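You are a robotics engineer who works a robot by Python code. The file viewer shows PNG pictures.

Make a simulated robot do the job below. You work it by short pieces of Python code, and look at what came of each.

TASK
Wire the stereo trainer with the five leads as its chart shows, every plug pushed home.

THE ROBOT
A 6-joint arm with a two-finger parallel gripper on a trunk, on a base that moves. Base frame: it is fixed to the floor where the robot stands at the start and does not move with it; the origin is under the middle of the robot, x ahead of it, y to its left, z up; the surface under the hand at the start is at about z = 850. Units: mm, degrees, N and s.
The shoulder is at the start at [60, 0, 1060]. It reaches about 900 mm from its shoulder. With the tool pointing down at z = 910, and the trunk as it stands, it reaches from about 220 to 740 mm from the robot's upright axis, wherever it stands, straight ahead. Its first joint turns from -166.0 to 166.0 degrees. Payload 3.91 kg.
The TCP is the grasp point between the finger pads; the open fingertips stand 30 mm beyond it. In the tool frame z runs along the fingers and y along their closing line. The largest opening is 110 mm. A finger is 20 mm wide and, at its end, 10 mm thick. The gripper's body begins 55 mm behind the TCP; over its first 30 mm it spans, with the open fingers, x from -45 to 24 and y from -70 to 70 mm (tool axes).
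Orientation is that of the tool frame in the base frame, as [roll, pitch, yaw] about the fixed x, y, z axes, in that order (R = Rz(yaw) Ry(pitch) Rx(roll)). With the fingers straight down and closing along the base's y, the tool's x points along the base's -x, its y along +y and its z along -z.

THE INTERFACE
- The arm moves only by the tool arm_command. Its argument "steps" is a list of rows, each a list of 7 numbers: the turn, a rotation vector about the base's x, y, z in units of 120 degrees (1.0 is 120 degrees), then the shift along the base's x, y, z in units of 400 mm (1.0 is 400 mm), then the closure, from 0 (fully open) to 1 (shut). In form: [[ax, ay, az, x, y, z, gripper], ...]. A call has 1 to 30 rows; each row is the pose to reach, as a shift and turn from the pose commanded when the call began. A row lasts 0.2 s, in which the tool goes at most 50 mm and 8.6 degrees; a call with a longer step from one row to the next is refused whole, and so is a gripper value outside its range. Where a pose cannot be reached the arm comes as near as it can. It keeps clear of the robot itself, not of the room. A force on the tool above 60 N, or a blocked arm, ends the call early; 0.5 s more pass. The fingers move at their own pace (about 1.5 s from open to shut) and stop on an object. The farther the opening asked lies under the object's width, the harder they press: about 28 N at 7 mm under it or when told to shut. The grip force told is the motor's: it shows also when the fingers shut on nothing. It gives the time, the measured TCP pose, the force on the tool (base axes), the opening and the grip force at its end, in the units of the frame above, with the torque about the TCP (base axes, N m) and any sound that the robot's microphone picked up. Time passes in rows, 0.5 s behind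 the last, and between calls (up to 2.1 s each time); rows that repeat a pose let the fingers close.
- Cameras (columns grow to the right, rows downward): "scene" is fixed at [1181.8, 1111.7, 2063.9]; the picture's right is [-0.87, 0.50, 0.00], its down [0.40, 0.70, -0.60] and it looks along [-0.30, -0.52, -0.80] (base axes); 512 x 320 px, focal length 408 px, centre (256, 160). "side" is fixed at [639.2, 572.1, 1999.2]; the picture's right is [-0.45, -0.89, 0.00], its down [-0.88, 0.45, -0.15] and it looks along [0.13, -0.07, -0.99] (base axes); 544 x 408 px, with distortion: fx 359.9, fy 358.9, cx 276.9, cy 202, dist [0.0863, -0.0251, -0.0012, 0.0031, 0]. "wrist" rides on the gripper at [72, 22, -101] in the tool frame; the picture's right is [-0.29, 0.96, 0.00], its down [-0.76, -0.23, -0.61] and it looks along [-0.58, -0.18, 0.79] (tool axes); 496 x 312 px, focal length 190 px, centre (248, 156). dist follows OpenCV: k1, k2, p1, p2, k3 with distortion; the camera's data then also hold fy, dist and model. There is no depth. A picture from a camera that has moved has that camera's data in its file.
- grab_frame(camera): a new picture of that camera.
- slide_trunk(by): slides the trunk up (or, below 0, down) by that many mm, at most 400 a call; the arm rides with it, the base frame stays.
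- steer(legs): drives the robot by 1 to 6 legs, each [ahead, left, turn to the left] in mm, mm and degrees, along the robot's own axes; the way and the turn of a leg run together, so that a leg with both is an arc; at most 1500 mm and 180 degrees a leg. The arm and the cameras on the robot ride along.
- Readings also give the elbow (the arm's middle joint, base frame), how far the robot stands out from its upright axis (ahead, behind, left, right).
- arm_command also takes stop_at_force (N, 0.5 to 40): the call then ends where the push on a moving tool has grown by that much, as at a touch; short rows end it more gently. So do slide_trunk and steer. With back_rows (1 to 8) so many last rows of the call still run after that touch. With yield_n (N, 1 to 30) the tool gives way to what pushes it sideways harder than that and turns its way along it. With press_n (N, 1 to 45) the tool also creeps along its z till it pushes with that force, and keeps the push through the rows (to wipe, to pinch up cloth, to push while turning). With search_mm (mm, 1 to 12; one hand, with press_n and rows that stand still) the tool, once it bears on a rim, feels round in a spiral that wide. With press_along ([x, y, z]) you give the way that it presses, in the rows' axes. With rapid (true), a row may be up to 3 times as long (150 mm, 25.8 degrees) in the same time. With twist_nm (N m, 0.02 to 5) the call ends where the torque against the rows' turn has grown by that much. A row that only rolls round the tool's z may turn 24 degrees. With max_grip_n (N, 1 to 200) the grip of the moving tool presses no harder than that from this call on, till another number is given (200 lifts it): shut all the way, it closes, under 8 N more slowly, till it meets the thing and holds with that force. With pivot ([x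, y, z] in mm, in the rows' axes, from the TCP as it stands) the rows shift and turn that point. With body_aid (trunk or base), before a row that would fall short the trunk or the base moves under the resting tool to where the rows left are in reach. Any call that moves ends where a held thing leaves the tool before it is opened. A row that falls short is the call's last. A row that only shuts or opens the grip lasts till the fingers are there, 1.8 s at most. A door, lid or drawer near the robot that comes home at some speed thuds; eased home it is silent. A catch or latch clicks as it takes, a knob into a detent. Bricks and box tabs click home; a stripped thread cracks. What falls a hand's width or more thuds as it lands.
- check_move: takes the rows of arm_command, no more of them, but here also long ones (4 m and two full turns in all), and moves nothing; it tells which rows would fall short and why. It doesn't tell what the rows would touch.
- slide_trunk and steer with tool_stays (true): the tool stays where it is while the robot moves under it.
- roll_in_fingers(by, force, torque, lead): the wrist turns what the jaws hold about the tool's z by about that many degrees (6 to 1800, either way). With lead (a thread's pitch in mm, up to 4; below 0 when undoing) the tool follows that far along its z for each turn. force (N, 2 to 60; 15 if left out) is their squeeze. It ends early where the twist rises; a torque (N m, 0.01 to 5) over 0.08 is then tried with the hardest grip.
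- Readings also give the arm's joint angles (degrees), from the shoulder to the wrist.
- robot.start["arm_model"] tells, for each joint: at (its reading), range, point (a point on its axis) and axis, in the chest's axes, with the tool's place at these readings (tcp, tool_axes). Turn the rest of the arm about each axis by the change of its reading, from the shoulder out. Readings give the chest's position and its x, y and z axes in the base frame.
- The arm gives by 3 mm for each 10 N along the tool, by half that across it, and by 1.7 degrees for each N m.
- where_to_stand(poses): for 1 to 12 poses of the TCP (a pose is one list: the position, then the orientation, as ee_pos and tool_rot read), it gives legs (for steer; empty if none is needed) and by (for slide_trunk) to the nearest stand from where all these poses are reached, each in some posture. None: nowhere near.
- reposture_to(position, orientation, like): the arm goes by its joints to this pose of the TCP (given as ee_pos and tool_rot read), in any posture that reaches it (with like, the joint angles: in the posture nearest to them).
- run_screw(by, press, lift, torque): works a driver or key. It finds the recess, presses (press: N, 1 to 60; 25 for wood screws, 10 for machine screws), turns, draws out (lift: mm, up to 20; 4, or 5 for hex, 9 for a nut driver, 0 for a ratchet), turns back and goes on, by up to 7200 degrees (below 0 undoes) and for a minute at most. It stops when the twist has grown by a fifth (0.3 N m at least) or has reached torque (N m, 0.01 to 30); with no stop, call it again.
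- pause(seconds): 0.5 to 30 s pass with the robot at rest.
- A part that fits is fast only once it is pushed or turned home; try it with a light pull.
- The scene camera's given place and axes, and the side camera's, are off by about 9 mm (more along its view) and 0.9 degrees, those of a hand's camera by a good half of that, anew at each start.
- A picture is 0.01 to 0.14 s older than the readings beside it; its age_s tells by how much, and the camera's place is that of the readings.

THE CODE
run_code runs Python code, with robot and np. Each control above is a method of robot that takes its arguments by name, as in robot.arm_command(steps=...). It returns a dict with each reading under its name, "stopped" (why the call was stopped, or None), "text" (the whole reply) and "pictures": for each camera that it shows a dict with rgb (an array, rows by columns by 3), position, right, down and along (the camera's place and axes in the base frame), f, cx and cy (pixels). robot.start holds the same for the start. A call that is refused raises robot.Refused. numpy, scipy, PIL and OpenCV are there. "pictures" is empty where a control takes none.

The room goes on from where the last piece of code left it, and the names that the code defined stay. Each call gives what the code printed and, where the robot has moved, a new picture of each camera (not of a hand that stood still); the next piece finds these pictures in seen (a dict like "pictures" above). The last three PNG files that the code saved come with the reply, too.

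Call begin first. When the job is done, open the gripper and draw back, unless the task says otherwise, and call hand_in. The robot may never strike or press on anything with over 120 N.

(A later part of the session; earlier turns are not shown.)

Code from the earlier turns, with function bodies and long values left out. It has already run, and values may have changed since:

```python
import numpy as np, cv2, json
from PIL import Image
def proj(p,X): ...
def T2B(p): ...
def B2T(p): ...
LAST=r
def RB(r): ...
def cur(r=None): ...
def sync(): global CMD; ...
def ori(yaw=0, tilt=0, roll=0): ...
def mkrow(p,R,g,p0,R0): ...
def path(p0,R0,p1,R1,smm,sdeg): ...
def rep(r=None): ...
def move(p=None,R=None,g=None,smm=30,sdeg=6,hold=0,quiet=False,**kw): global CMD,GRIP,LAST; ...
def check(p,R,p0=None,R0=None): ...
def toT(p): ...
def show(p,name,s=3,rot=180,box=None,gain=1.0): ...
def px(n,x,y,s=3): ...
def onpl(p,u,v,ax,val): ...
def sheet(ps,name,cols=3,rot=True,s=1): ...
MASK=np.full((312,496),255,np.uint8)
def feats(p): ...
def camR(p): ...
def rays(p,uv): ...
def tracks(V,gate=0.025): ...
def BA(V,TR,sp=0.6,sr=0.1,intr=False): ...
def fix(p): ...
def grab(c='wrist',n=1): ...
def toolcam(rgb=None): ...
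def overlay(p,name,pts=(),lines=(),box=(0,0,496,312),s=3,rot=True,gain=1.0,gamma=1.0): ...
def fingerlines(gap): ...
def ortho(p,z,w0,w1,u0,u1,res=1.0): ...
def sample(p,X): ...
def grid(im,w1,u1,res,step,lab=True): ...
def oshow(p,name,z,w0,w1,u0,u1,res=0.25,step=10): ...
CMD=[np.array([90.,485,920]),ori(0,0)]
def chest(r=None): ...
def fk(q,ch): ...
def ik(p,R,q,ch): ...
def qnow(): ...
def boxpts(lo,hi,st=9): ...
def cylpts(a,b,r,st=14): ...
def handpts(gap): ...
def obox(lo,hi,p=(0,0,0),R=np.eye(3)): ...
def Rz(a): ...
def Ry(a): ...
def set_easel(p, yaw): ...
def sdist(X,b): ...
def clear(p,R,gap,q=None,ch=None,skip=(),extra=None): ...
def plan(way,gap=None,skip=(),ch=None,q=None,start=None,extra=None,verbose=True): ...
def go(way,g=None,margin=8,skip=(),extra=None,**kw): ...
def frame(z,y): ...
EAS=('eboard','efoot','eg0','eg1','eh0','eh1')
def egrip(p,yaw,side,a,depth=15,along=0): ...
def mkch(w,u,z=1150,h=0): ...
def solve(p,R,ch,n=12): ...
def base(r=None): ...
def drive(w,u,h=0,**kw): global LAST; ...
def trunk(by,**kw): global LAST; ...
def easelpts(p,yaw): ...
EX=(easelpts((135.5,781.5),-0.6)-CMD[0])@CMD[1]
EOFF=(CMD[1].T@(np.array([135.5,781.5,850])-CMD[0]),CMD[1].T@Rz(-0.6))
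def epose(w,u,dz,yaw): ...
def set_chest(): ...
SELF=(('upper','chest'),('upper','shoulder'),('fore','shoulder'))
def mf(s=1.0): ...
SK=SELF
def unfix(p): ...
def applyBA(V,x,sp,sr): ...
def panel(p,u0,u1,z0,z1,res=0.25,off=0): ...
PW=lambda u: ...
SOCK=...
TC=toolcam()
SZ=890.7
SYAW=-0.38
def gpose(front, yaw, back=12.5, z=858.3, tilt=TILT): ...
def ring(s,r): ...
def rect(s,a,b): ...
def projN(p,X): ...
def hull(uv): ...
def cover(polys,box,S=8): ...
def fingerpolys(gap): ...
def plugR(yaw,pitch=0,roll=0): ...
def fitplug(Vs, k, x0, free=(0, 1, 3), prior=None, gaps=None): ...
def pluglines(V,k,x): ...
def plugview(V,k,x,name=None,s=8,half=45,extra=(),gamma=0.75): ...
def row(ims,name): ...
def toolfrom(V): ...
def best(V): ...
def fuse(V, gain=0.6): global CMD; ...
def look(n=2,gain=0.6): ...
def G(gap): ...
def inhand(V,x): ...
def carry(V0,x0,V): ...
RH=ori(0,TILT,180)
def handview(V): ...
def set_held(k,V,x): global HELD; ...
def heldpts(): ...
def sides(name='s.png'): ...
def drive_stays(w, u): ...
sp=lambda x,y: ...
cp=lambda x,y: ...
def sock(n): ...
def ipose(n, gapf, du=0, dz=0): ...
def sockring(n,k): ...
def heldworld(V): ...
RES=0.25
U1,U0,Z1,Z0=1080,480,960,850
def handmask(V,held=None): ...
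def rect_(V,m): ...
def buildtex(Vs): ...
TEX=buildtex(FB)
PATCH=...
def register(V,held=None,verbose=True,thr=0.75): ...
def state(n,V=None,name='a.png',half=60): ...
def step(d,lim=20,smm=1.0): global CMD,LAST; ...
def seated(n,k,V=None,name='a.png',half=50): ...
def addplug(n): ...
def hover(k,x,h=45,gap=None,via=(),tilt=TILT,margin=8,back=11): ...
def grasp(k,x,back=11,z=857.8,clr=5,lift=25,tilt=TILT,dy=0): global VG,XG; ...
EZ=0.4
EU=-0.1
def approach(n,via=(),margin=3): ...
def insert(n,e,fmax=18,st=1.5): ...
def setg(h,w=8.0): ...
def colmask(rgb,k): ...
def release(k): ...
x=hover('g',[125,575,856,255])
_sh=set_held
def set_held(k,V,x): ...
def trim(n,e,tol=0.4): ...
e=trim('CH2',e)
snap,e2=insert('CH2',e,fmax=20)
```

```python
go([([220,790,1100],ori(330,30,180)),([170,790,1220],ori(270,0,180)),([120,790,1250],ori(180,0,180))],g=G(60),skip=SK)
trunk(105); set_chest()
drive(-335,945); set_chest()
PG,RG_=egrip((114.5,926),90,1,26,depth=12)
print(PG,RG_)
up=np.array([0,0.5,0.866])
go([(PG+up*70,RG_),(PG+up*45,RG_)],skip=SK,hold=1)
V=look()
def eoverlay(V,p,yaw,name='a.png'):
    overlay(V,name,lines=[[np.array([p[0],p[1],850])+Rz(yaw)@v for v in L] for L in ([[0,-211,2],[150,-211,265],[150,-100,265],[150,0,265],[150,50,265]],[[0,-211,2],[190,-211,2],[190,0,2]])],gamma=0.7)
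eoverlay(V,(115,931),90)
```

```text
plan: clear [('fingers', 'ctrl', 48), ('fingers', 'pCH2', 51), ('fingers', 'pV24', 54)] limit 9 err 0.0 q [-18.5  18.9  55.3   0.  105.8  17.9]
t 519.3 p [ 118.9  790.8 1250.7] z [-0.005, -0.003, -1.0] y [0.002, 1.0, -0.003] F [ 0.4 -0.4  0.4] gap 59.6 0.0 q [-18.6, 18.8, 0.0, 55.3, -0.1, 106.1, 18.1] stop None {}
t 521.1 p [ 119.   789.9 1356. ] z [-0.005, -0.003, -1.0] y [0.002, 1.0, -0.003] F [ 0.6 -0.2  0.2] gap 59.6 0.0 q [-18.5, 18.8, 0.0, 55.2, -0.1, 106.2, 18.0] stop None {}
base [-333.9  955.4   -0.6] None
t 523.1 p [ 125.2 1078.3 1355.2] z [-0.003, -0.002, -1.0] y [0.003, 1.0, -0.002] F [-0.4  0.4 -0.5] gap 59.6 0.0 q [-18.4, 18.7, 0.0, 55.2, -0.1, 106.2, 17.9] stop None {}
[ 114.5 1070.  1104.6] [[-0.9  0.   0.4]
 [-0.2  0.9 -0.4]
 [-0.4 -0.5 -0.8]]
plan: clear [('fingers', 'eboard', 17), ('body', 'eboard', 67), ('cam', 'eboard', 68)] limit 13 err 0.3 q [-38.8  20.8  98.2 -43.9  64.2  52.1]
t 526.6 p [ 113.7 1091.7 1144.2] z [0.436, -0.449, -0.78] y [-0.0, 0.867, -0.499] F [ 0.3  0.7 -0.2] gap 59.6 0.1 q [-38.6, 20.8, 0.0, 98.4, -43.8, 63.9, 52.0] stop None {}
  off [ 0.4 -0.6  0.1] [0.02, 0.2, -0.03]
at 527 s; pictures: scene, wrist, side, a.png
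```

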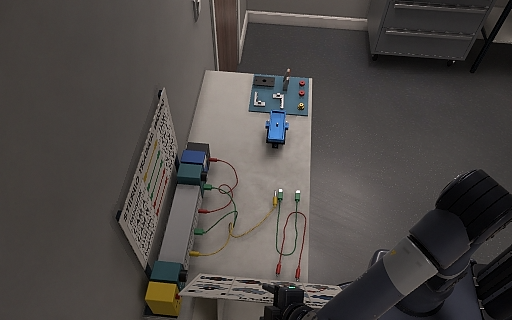

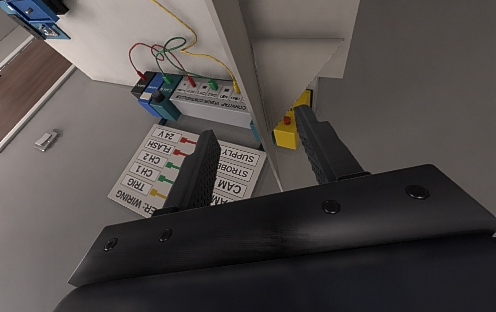

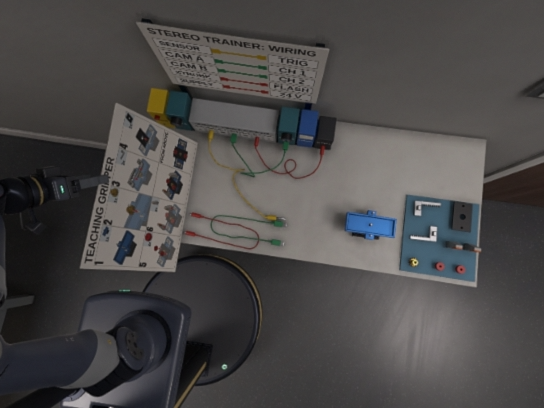

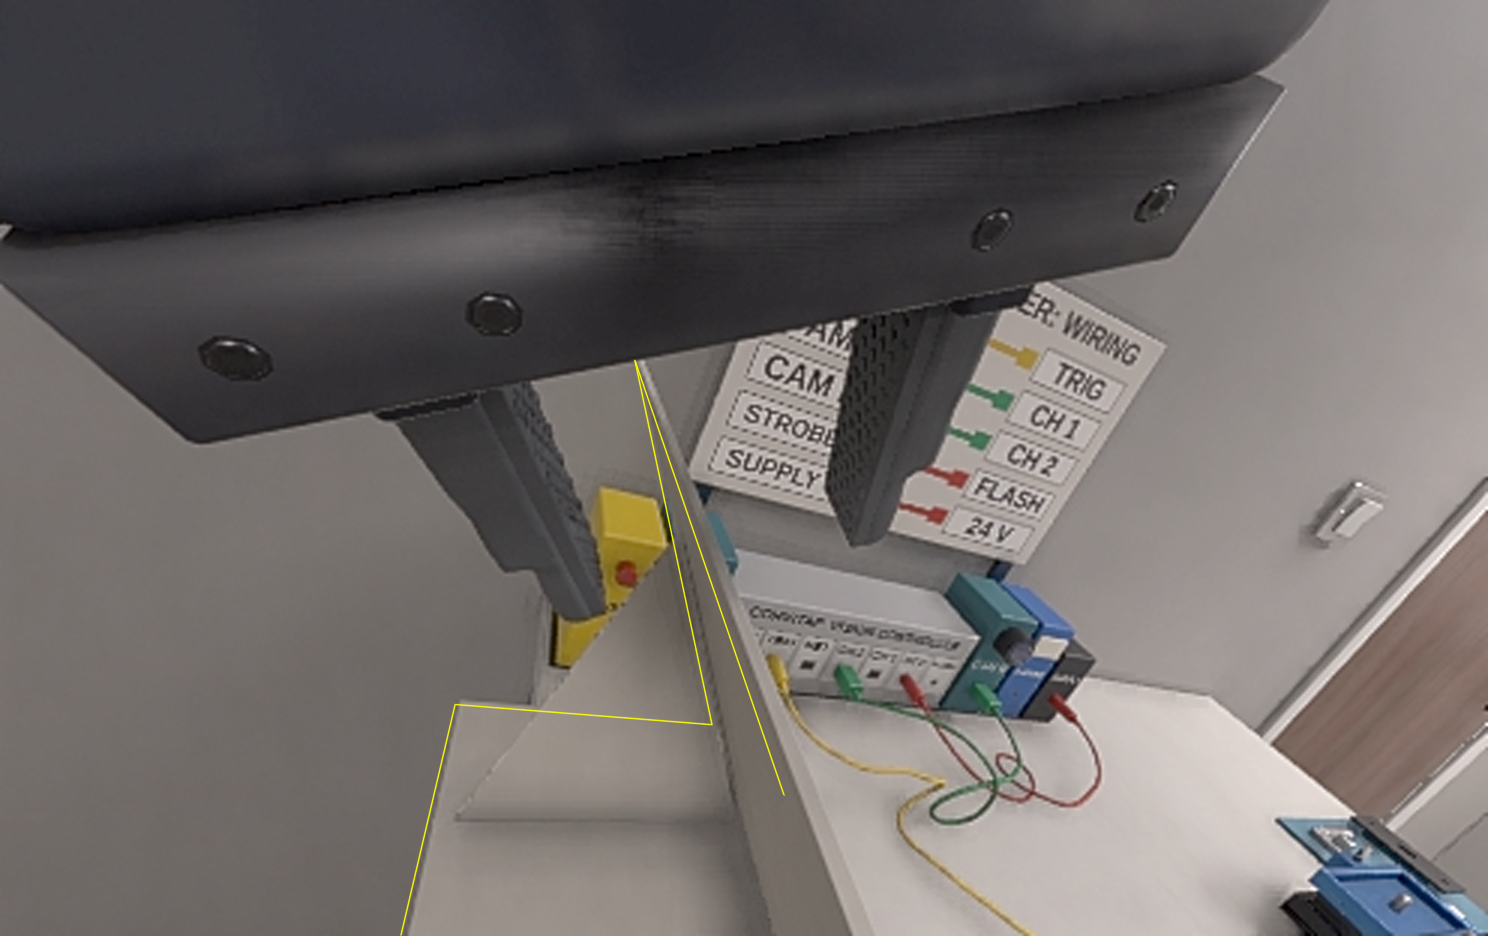

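```python
go([(PG,RG_)],skip=SK,smm=12,hold=1)
move(g=1.0,hold=8)
def hold_easel(p,yaw):
    global EX,EOFF
    EX=(easelpts(p,yaw)-CMD[0])@CMD[1]; EOFF=(CMD[1].T@(np.array([p[0],p[1],850])-CMD[0]),CMD[1].T@Rz(yaw))
hold_easel((115,931),90)
SKE=EAS+SELF+(('held','table'),)
V0=grab()
go([epose(112,931,30,90)],skip=SKE,extra=EX,smm=6,hold=2)
V1=grab()
go([epose(112,931,170,90)],skip=SKE,extra=EX,smm=12,hold=2)
V=look(); sheet([V0,V1,V],'b.png',3,s=1.2); eoverlay(V,(112,931),90) if 0 else None
```

```text
plan: clear [('fingers', 'eboard', 17), ('body', 'eboard', 22), ('cam', 'eboard', 24)] limit 48 err 0.0 q [-36.   23.2 103.6 -47.7  57.   56.6]
t 527.7 p [ 114.6 1071.6 1104. ] z [0.442, -0.45, -0.776] y [0.003, 0.866, -0.5] F [-0.2 -0.1  0.1] gap 59.6 0.1 q [-36.1, 23.2, 0.0, 103.7, -47.9, 57.0, 57.1] stop None {}
t 530.5 p [ 114.9 1071.6 1104.4] z [0.439, -0.451, -0.777] y [0.003, 0.866, -0.501] F [-0.7 -0.1  0.3] gap 3.1 28.1 q [-36.0, 23.2, 0.0, 103.6, -47.7, 57.0, 56.8] stop None {'mean force': [0.15, -0.02, 0.0]}
plan: clear [('held', 'lensA', 20), ('held', 'ctrl', 38), ('held', 'left', 40)] limit 49 err 0.2 q [-36.3  19.6 102.  -45.3  60.7  52.4]
t 532.3 p [ 108.7 1069.5 1134.4] z [0.44, -0.451, -0.776] y [0.001, 0.865, -0.502] F [ 0.8  0.3 -2. ] gap 3.1 27.9 q [-36.5, 19.3, 0.0, 102.3, -45.5, 60.9, 52.8] stop None {'mean force': [0.26, -0.12, -2.5]}
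plan: clear [('held', 'lensA', 22), ('held', 'ctrl', 40), ('held', 'left', 42)] limit 36 err 0.0 q [-36.3  10.2  87.1 -39.2  78.9  35.1]
t 535.2 p [ 111.9 1070.1 1273.8] z [0.44, -0.451, -0.776] y [0.001, 0.865, -0.502] F [ 0.5 -0.  -2.3] gap 3.1 28.4 q [-36.2, 10.0, 0.0, 87.2, -39.4, 78.8, 35.1] stop None {'mean force': [0.43, 0.17, -2.59]}
  off [-0.  -0.3 -0.5] [-0.09, -0.12, -0.02]
at 535 s; pictures: scene, wrist, side, b.png
```

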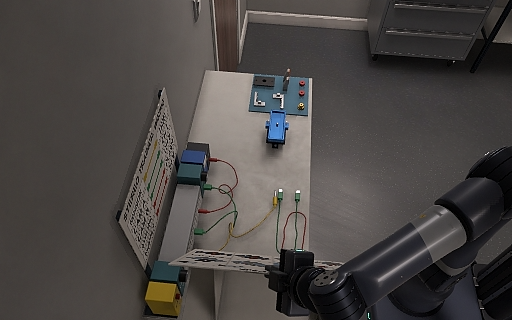

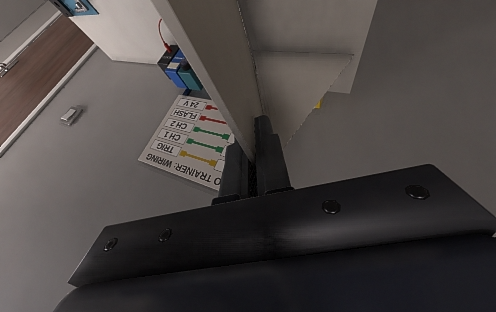

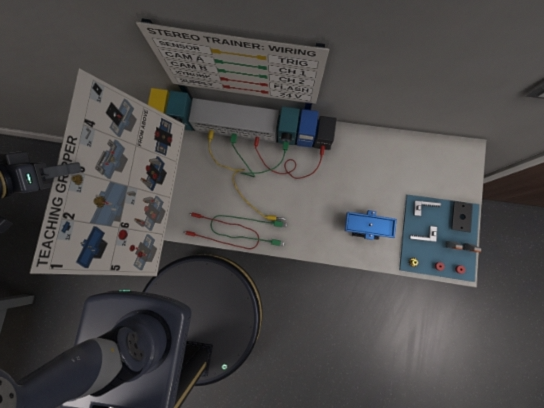

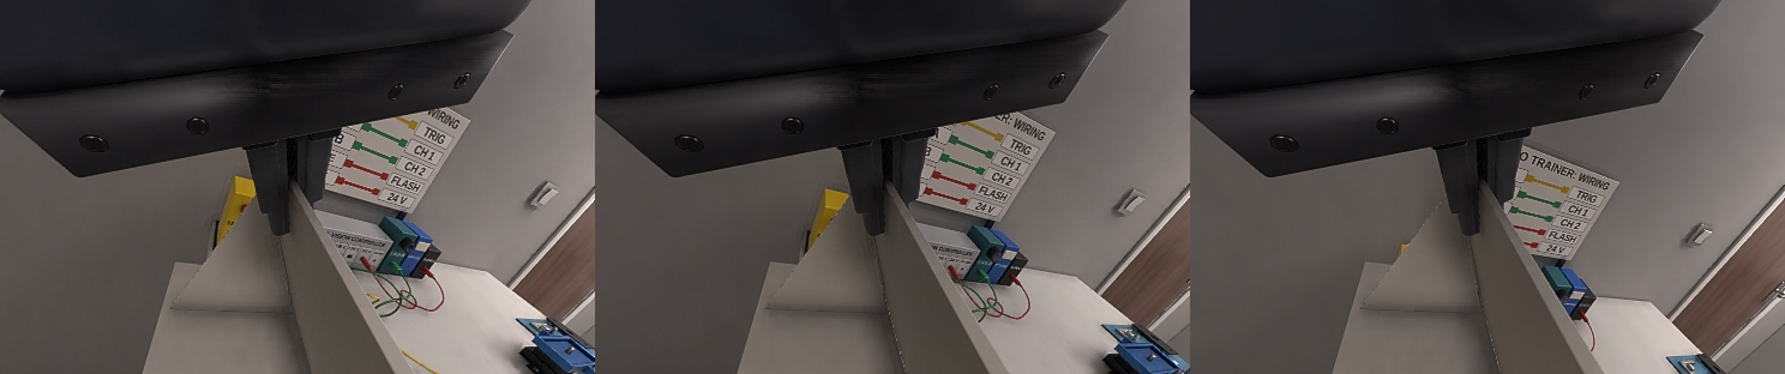

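```python
drive(-340,330,stop_at_force=15); set_chest()
p0=CMD[0]+CMD[1]@EOFF[0]; print(p0)
way=[epose(160,200,175,90),epose(290,190,175,135),epose(400,268,175,180),epose(452,268,110,180),epose(453,268,25,180)]
go(way,skip=SKE,extra=EX,smm=14,sdeg=3,hold=2,margin=6)
V=look(); eoverlay(V,(453,268),180); sides('b.png');
```

```text
base [-346.8  322.8   -1.3] None
t 548.1 p [ 102.   433.4 1274.8] z [0.433, -0.458, -0.776] y [0.014, 0.865, -0.502] F [-0.4 -0.  -3.4] gap 3.1 28.0 q [-36.2, 10.1, 0.0, 87.2, -39.4, 78.8, 35.1] stop None {}
[ 100.9  293.7 1020.5]
plan: clear [('held', 'mat', 11), ('held', 'supply', 16), ('held', 'wall', 17)] limit 37 err 0.3 q [  14.2   42.    68.2   41.1   55.6 -132.4]
t 562.1 p [ 314.5  268.7 1128.9] z [0.445, 0.437, -0.781] y [-0.868, -0.001, -0.496] F [ 0.3 -0.5 -1.6] gap 3.1 28.0 q [14.1, 42.0, 0.0, 68.1, 40.9, 55.7, -132.0] stop None {'mean force': [-0.12, -0.13, -2.72]}
  off [ 0.8  0.8 -0.3] [-0.09, 0.24, -0.04]
at 562 s; pictures: scene, wrist, side, a.png, b.png
```

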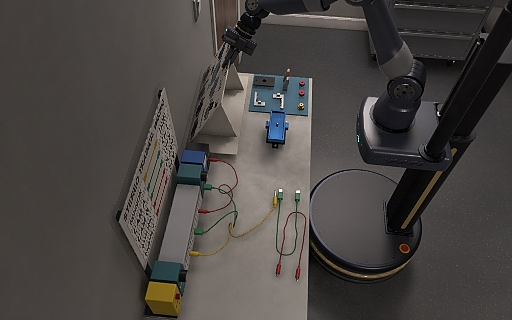

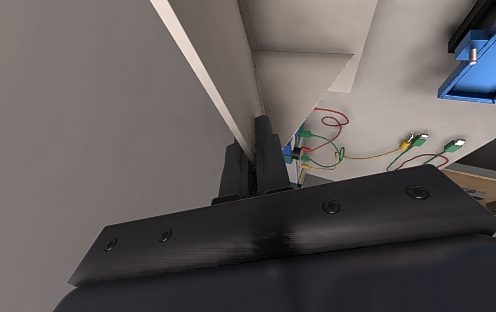

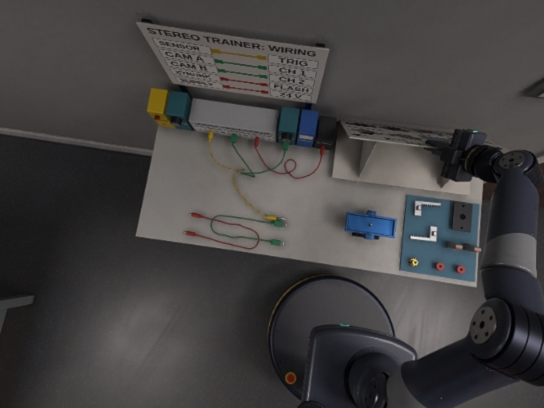

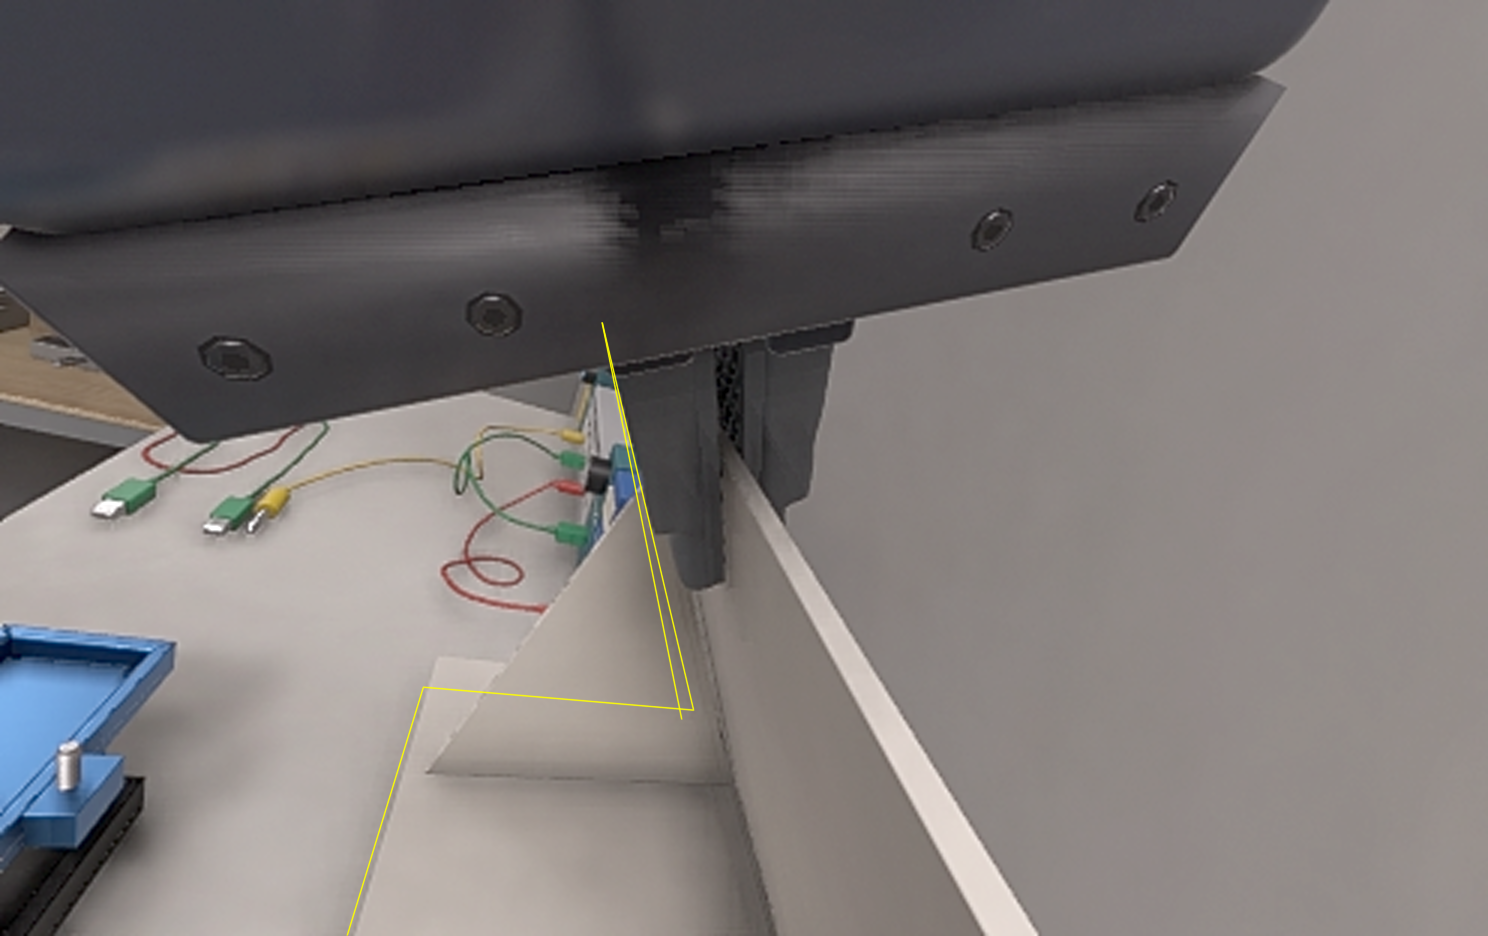

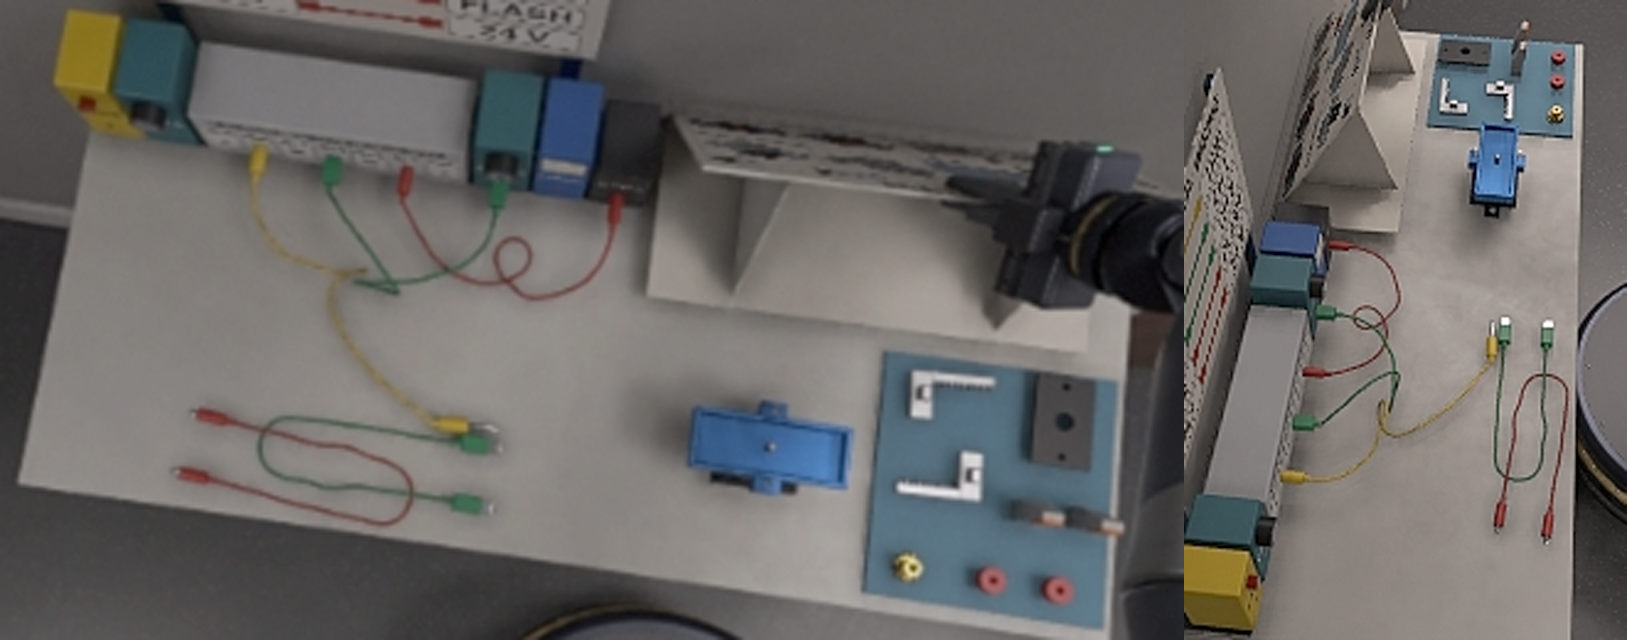

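```python
move(*epose(453,260,7,180),smm=5,hold=1)
for i in range(8):
    f=step([0,0,-1.5],lim=6)
    if f[2]>0.5 or LAST['stopped']: break
print(CMD[0]+CMD[1]@EOFF[0])
move(g=G(16),hold=4); move(g=G(45),hold=3)
V=look(); eoverlay(V,(453,260),180)
EB=(CMD[0].copy(),CMD[1].copy())
set_easel([453,260],180)
go([(CMD[0]+np.array([-0.5,0,0.866])*65,CMD[1])],skip=SK,smm=12,margin=4)
sides('b.png');
```

```text
t 563.2 p [ 314.9  259.7 1110.8] z [0.445, 0.439, -0.781] y [-0.869, -0.0, -0.495] F [-0.1 -0.3 -2.1] gap 3.1 27.7 q [15.0, 43.7, 0.0, 68.7, 42.2, 54.5, -134.6] stop None {}
  p [ 314.   260.4 1109.1] F [-0.2  0.5 -2.9] T [0.02, 0.16, -0.02]  []
  p [ 313.8  261.1 1107.5] F [ 0.1 -0.2 -2.7] T [-0.01, 0.16, -0.01]  []
  p [ 313.7  260.9 1106.3] F [ 0.1 -0.1 -3.2] T [0.01, 0.14, 0.01]  []
  p [ 312.7  259.9 1105.6] F [ 0.2 -0.1 -2.4] T [-0.03, 0.15, -0.03]  []
  p [ 312.9  260.4 1103.2] F [-0.1  0.2 -2.7] T [0.03, 0.15, 0.04]  []
  p [ 313.1  260.5 1103.1] F [0.4 0.2 1.9] T [-0.04, 0.14, 0.04]  []
[453. 260. 848.]
t 572.6 p [ 313.2  260.6 1103.4] z [0.45, 0.439, -0.778] y [-0.865, -0.001, -0.501] F [0.2 0.  0.4] gap 16.0 0.0 q [15.1, 44.0, 0.0, 69.5, 42.9, 53.8, -135.8] stop None {'mean force': [-0.09, -0.14, -0.07]}
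t 574.0 p [ 313.3  260.6 1103.5] z [0.448, 0.439, -0.779] y [-0.866, -0.002, -0.5] F [-0.8  0.4 -0.3] gap 44.8 0.1 q [15.1, 44.0, 0.0, 69.4, 42.8, 53.8, -135.7] stop None {'mean force': [-0.12, -0.03, 0.0]}
  off [-0.8  0.2  1.3] [-0.01, -0.0, 0.01]
plan: clear [('fingers', 'eboard', 11), ('body', 'eboard', 34), ('cam', 'eboard', 36)] limit 37 err 0.2 q [  16.1   35.7   72.9   40.7   58.1 -132.7]
t 575.6 p [ 281.7  260.4 1157.1] z [0.448, 0.437, -0.779] y [-0.867, 0.001, -0.498] F [-0.6 -1.1  0.3] gap 44.8 0.0 q [16.0, 35.8, 0.0, 73.1, 40.9, 57.7, -132.8] stop None {}
at 576 s; pictures: scene, wrist, side, a.png, b.png
```

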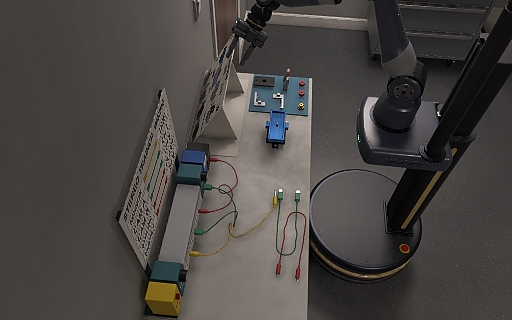

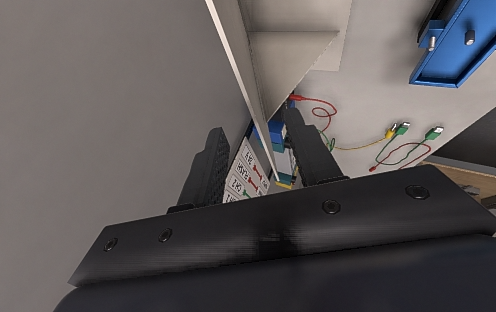

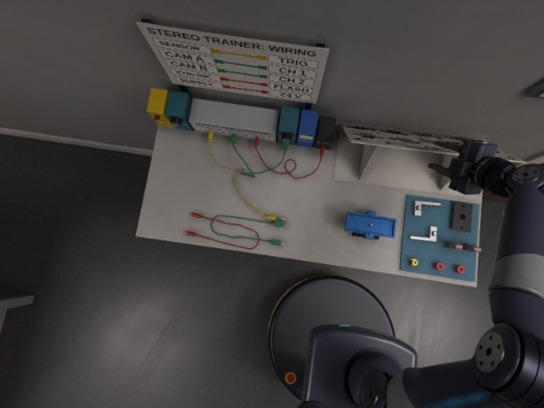

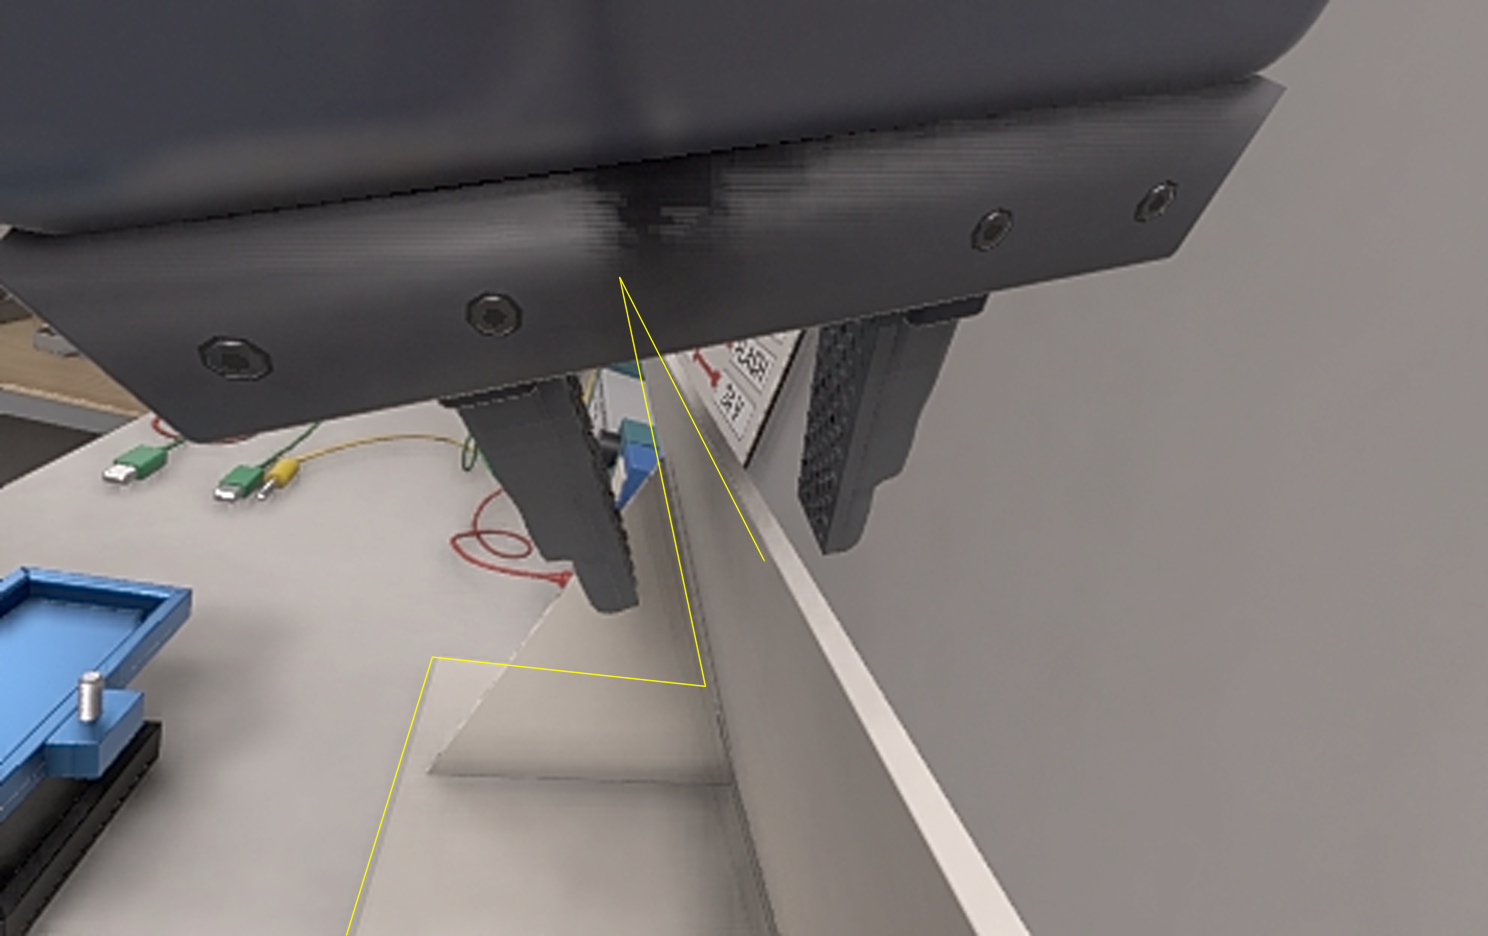

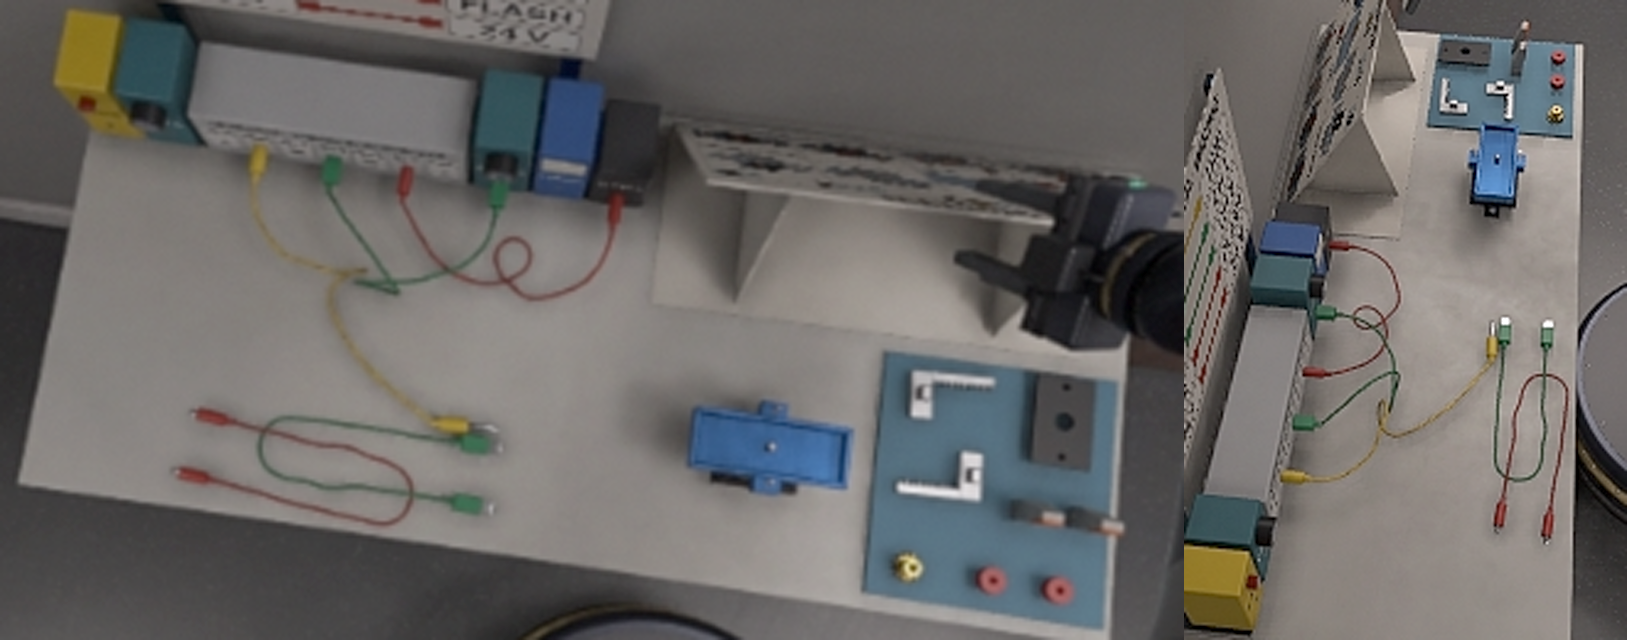

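```python
go([([200,300,1230],ori(90,15,0)),([130,380,1230],ori(0,15,0))],skip=SK)
drive(-340,900); set_chest()
trunk(-190); set_chest()
FV2=[]
go([([200,980,1020],ori(0,30))],g=0,skip=SK)
for p,o in [([290,1000,940],(0,40)),([292,1045,935],(5,40)),([285,980,950],(-22,35)),([280,1060,950],(-20,35)),([280,1000,955],(25,35)),([265,940,965],(10,35))]:
    go([(p,ori(*o))],skip=SK,hold=1); FV2.append(grab(n=2))
sheet(FV2,'a.png',3,s=1.2)
```

```text
plan: clear [('fingers', 'eboard', 34), ('body', 'eboard', 100), ('cam', 'eboard', 104)] limit 25 err 0.3 q [-10.9  10.8  87.2  -2.7  67.2  10.2]
t 580.8 p [ 129.9  380.4 1228.8] z [0.257, -0.0, -0.966] y [-0.005, 1.0, -0.002] F [ 0.3 -0.4 -0.4] gap 44.8 0.0 q [-10.9, 10.8, 0.0, 87.6, -2.7, 66.8, 9.9] stop None {}
base [-338.   892.4   -1.7] None
t 583.9 p [ 140.2  944.7 1227.9] z [0.259, -0.003, -0.966] y [-0.001, 1.0, -0.003] F [-0.8  0.3 -0.2] gap 44.8 0.1 q [-10.7, 10.8, 0.0, 87.5, -2.6, 66.9, 9.7] stop None {}
t 586.7 p [ 139.4  944.2 1038.7] z [0.261, -0.001, -0.965] y [-0.001, 1.0, -0.002] F [ 0.7  0.5 -0.7] gap 44.8 0.1 q [-10.8, 10.9, 0.0, 87.7, -2.7, 66.6, 9.8] stop None {}
plan: clear [('fingers', 'lensA', 128), ('fingers', 'table', 139), ('fingers', 'left', 142)] limit 53 err 0.0 q [-16.   15.5  89.4  -9.8  46.3  19.2]
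t 587.8 p [ 199.5  981.  1020.6] z [0.498, -0.002, -0.867] y [0.006, 1.0, 0.002] F [-0.2  0.7 -0.3] gap 109.8 0.1 q [-16.0, 15.6, 0.0, 89.1, -9.6, 46.7, 19.2] stop None {}
plan: clear [('fingers', 'lensA', 33), ('fingers', 'ctrl', 46), ('fingers', 'left', 48)] limit 63 err 0.3 q [-16.5  31.6  86.1 -22.9  25.   32.3]
t 589.3 p [288.7 999.9 937.2] z [0.64, -0.003, -0.768] y [0.006, 1.0, 0.001] F [-0.2  0.8 -0.1] gap 109.8 0.0 q [-16.5, 31.6, 0.0, 86.4, -23.0, 24.8, 32.7] stop None {}
plan: clear [('fingers', 'lensA', 27), ('fingers', 'left', 40), ('fingers', 'ctrl', 44)] limit 66 err 0.1 q [-20.5  33.6  83.9 -21.4  24.8  30.2]
t 590.0 p [ 290.  1044.2  933.3] z [0.635, 0.05, -0.771] y [-0.081, 0.997, -0.003] F [0.3 0.3 0.3] gap 109.8 0.1 q [-20.5, 33.6, 0.0, 84.0, -21.6, 25.0, 30.5] stop None {}
plan: clear [('fingers', 'lensA', 31), ('fingers', 'left', 32), ('fingers', 'ctrl', 53)] limit 68 err 0.0 q [-18.8  33.1  79.6 -31.8  43.3  57.8]
t 591.4 p [284.1 978.8 949.9] z [0.531, -0.216, -0.819] y [0.376, 0.927, 0.0] F [ 0.  -0.6  0.4] gap 109.8 0.1 q [-18.7, 33.0, 0.0, 79.9, -32.1, 43.1, 58.2] stop None {}
plan: clear [('fingers', 'left', 33), ('fingers', 'lensA', 46), ('fingers', 'pTRIG', 62)] limit 67 err 0.2 q [-27.5  36.2  74.7 -33.4  48.2  63.8]
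t 592.4 p [ 280.7 1061.1  948.5] z [0.54, -0.197, -0.818] y [0.341, 0.94, -0.001] F [0.4 0.  0.6] gap 109.8 0.1 q [-27.5, 36.3, 0.0, 74.6, -33.5, 48.4, 63.8] stop None {}
plan: clear [('fingers', 'lensA', 15), ('fingers', 'left', 34), ('fingers', 'ctrl', 34)] limit 68 err 0.0 q [-10.   30.2  83.3  17.3  33.8 -28.4]
t 594.4 p [280.5 999.8 957.2] z [0.522, 0.244, -0.817] y [-0.423, 0.906, 0.0] F [-0.8  0.1 -1.3] gap 109.8 0.1 q [-9.8, 29.9, 0.0, 83.4, 17.6, 33.9, -28.8] stop None {}
plan: clear [('fingers', 'lensA', 26), ('fingers', 'ctrl', 38), ('fingers', 'left', 41)] limit 64 err 0.3 q [-6.4 25.6 88.2  5.9 31.4 -9.4]
t 595.5 p [265.2 939.4 965.3] z [0.563, 0.101, -0.82] y [-0.177, 0.984, -0.0] F [-0.1  1.2 -0.1] gap 109.8 0.1 q [-6.1, 25.7, 0.0, 87.9, 5.9, 31.7, -9.7] stop None {}
at 596 s; pictures: scene, wrist, side, a.png
```

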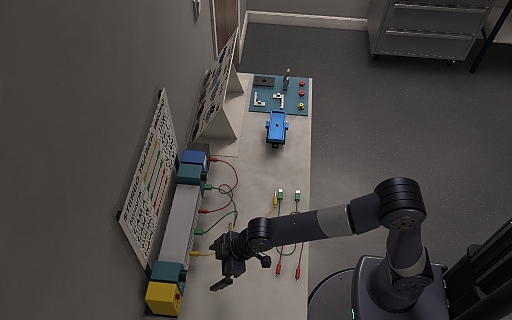

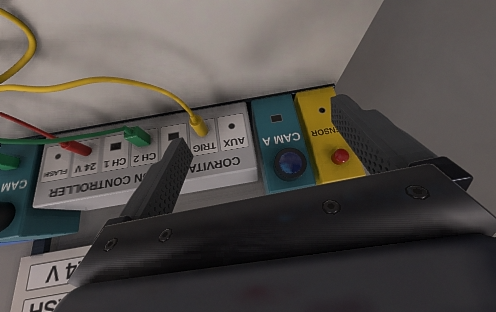

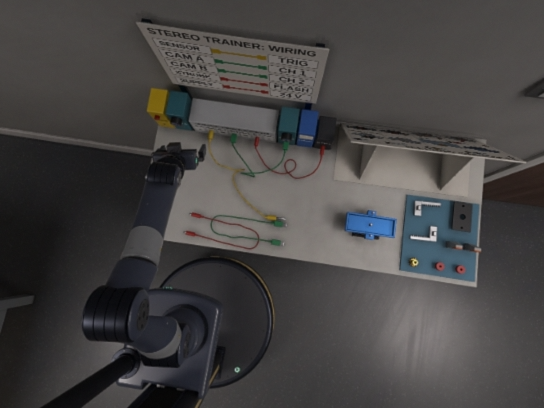

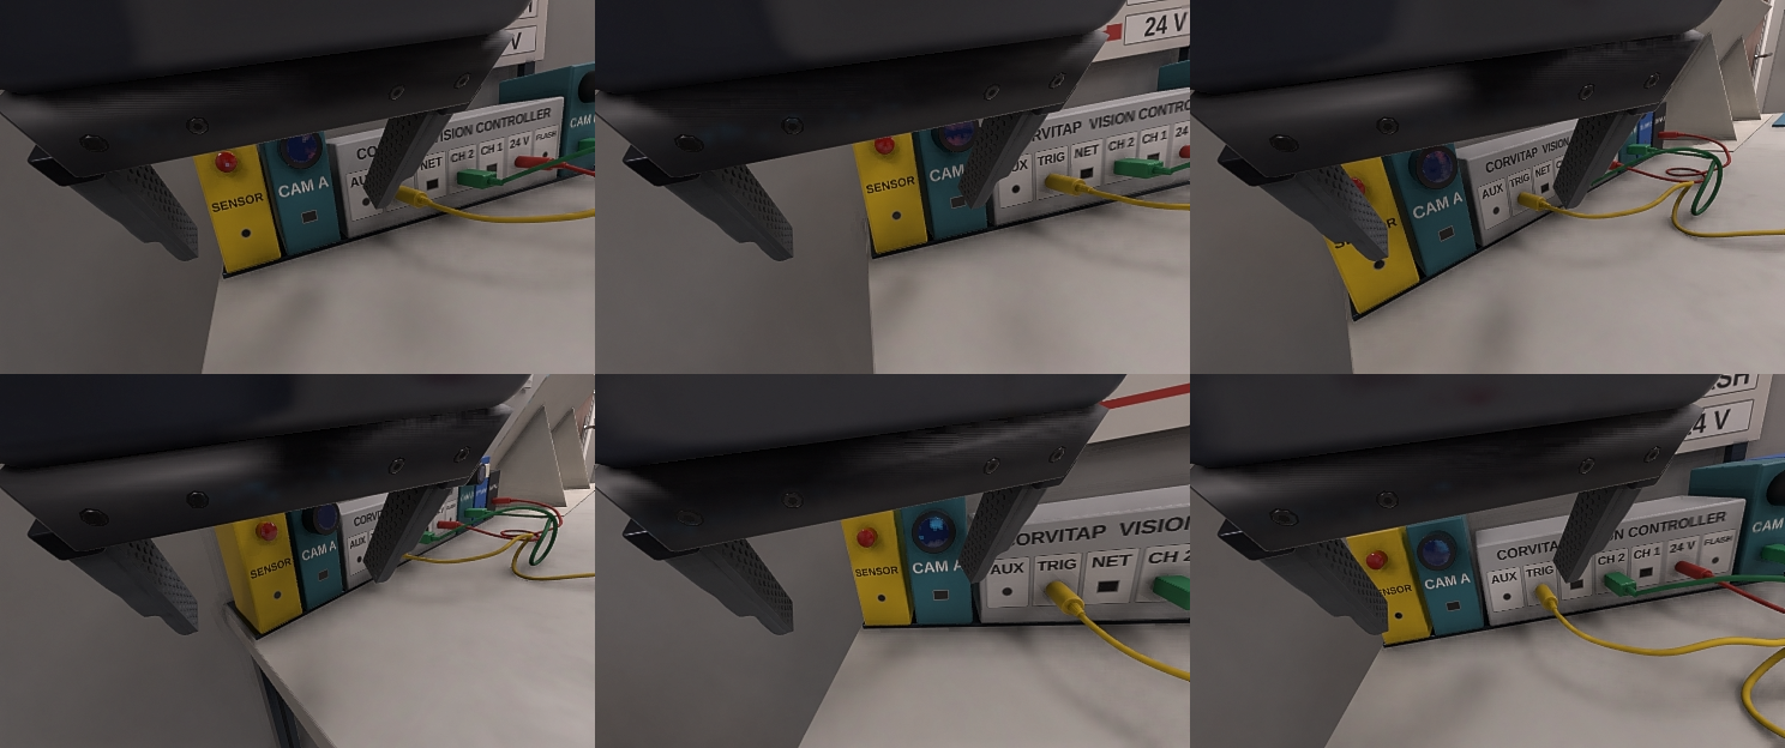

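```python
PATCH_ALL=list(PATCH); PATCH=[p for p in PATCH_ALL if p[0]<940]
F2=[]
for V in FV2:
    p,R=best(V); V=dict(V); V['position']=p+R@TC['position']; V['right'],V['down'],V['along']=(R@camR(TC)).T; V['pose']=(p,R)
    F2.append(register(V,thr=0.8))
T2=buildtex(F2); c=int((U1-943)/RES); TEX[:,:c]=T2[:,:c]
SOCK['SENSOR']=1033.0
rows=[]
for k in('AUX','CAMA','SENSOR'):
    u=SOCK[k]; ims=[]
    for p in F2:
        c=proj(p,[PW(u),u,890.7])
        if MASK[int(c[1])-3:int(c[1])+4,int(c[0])-3:int(c[0])+4].all(): ims.append(panel(p,u-12,u+12,878.7,902.7,0.1))
    r_=[]
    for im in [np.median(ims,0).astype(np.uint8)]+ims+[ims[0]*0]*(6-len(ims)):
        im=(255*(im/255.)**0.6).astype(np.uint8)
        for a in range(20,240,20): cv2.line(im,(a,116),(a,124),(0,255,255),1); cv2.line(im,(116,a),(124,a),(0,255,255),1)
        r_.append(im)
    rows.append(np.hstack(r_))
Image.fromarray(np.vstack(rows)).save('a.png')
Image.fromarray(np.clip(TEX*150+128,0,255).astype(np.uint8)).resize((1800,330)).save('b.png')
```

```text
reg n 9 px 0.09 shift [-0.86, 0.73, 0.67] rot [0.08, -0.04, 0.01] sd [0.79, 0.49, 0.59]
  reg n 9 px 0.04 shift [-0.68, 1.01, 0.93] rot [0.04, -0.05, -0.06] sd [0.78, 0.48, 0.55]
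  reg n 6 px 0.09 shift [0.4, 1.84, 0.53] rot [0.0, -0.01, 0.04] sd [0.75, 0.61, 0.55]
register: too few 0
  reg n 6 px 0.12 shift [-1.87, -0.1, 0.34] rot [0.08, -0.02, -0.04] sd [0.55, 0.45, 0.47]
  reg n 11 px 0.09 shift [-1.19, -0.82, 0.52] rot [0.16, -0.05, -0.04] sd [0.44, 0.34, 0.47]
at 596 s; pictures: a.png, b.png
```

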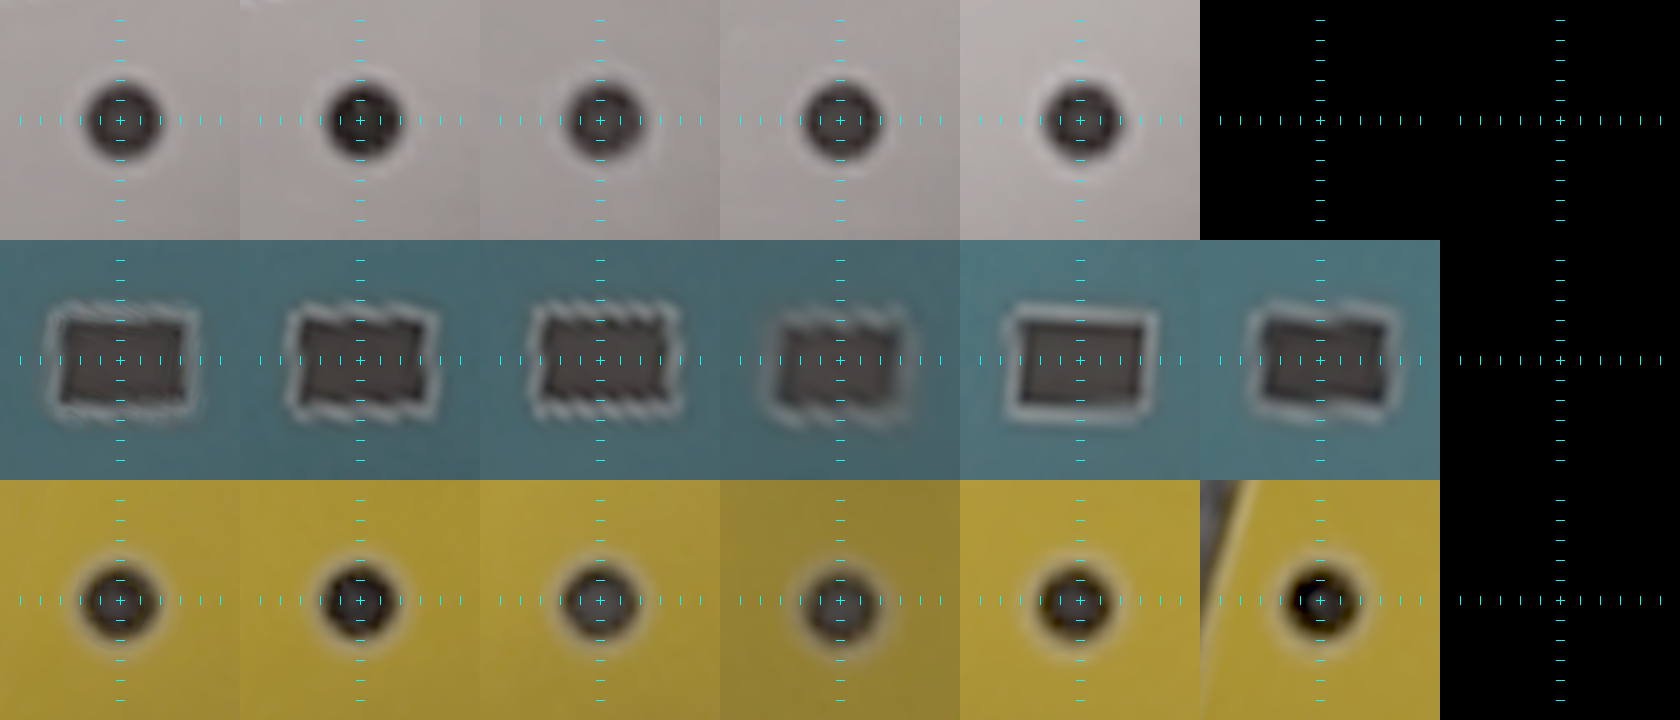

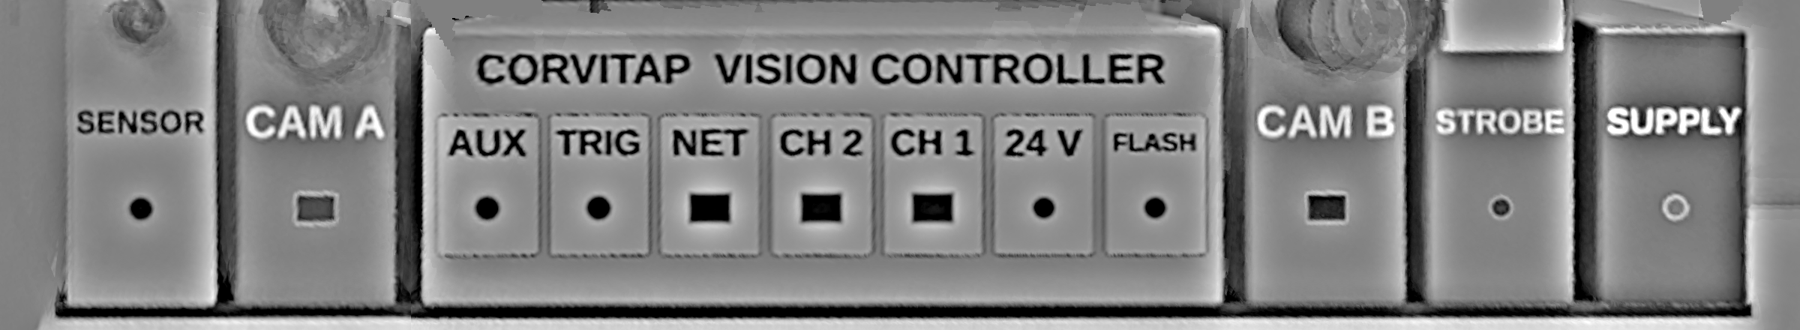

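```python
SOCK['CAMA']=974.8
PATCH=PATCH_ALL+[(1033,SZ,11,8),(1023,919.5,11,7),(1043,919.5,11,7)]
SROLL=dict(CAMA=3.0)
def ipose(n,gapf,du=0,dz=0):
    x=HELD['x']; Rw=Rz(SYAW)@plugR(0,0,SROLL.get(n,0))@plugR(*x[3:]).T
    return sock(n)+Rz(SYAW)@[-gapf,du,dz]-Rw@x[:3],Rw@RH
def sockring(n,k):
    c=sock(n)
    if k=='g': return c+np.array([[0,6.5,4.5],[0,-6.5,4.5],[0,-6.5,-4.5],[0,6.5,-4.5]])@plugR(0,0,SROLL.get(n,0)).T
    return c+ring(0,3.6)
go([([180,900,1060],ori(40,10))],g=G(50),skip=SK)
trunk(90); set_chest()
drive(-340,720); set_chest()
go([([130,700,1050],ori(270,15,180)),([125,690,940],ori(270,30,180))],skip=SK,hold=1)
V=look(3); oshow(V,'a.png',855,0,200,570,810,0.18); show(V,'b.png',rot=0)
```

```text
plan: clear [('fingers', 'pTRIG', 64), ('fingers', 'ctrl', 68), ('fingers', 'lensA', 78)] limit 35 err 0.0 q [ -0.7  19.6  73.1   6.7  79.7 -41.8]
t 598.1 p [ 180.   900.4 1060.1] z [0.132, 0.107, -0.985] y [-0.639, 0.77, -0.002] F [0.6 0.2 0.4] gap 49.7 0.0 q [-0.7, 19.7, 0.0, 72.9, 6.4, 79.9, -41.5] stop None {}
t 599.8 p [ 181.   900.2 1148.8] z [0.132, 0.107, -0.985] y [-0.639, 0.77, -0.002] F [-0.6  0.2  0.2] gap 49.7 0.1 q [-0.6, 19.8, 0.0, 72.5, 6.4, 80.3, -41.5] stop None {}
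base [-337.3  714.3   -0.2] None
t 601.5 p [ 177.5  744.2 1149.7] z [0.129, 0.109, -0.986] y [-0.661, 0.75, -0.003] F [ 0.6 -0.1  0.2] gap 49.7 0.0 q [-0.7, 19.7, 0.0, 72.4, 6.4, 80.3, -41.4] stop None {}
plan: clear [('fingers', 'table', 59), ('body', 'table', 115), ('body', 'pV24', 144)] limit 35 err 0.0 q [-10.7  33.7  97.5 -34.6  59.9 -58.6]
t 605.4 p [126.5 690.7 937.6] z [-0.003, -0.497, -0.868] y [-1.0, -0.0, 0.003] F [-0.6  0.1 -0.5] gap 49.7 0.0 q [-10.6, 34.0, 0.0, 97.3, -34.4, 59.6, -58.9] stop None {}
  off [ 1.5  0.2 -2.3] [0.24, 0.04, 0.03]
at 605 s; pictures: scene, wrist, side, a.png, b.png
```

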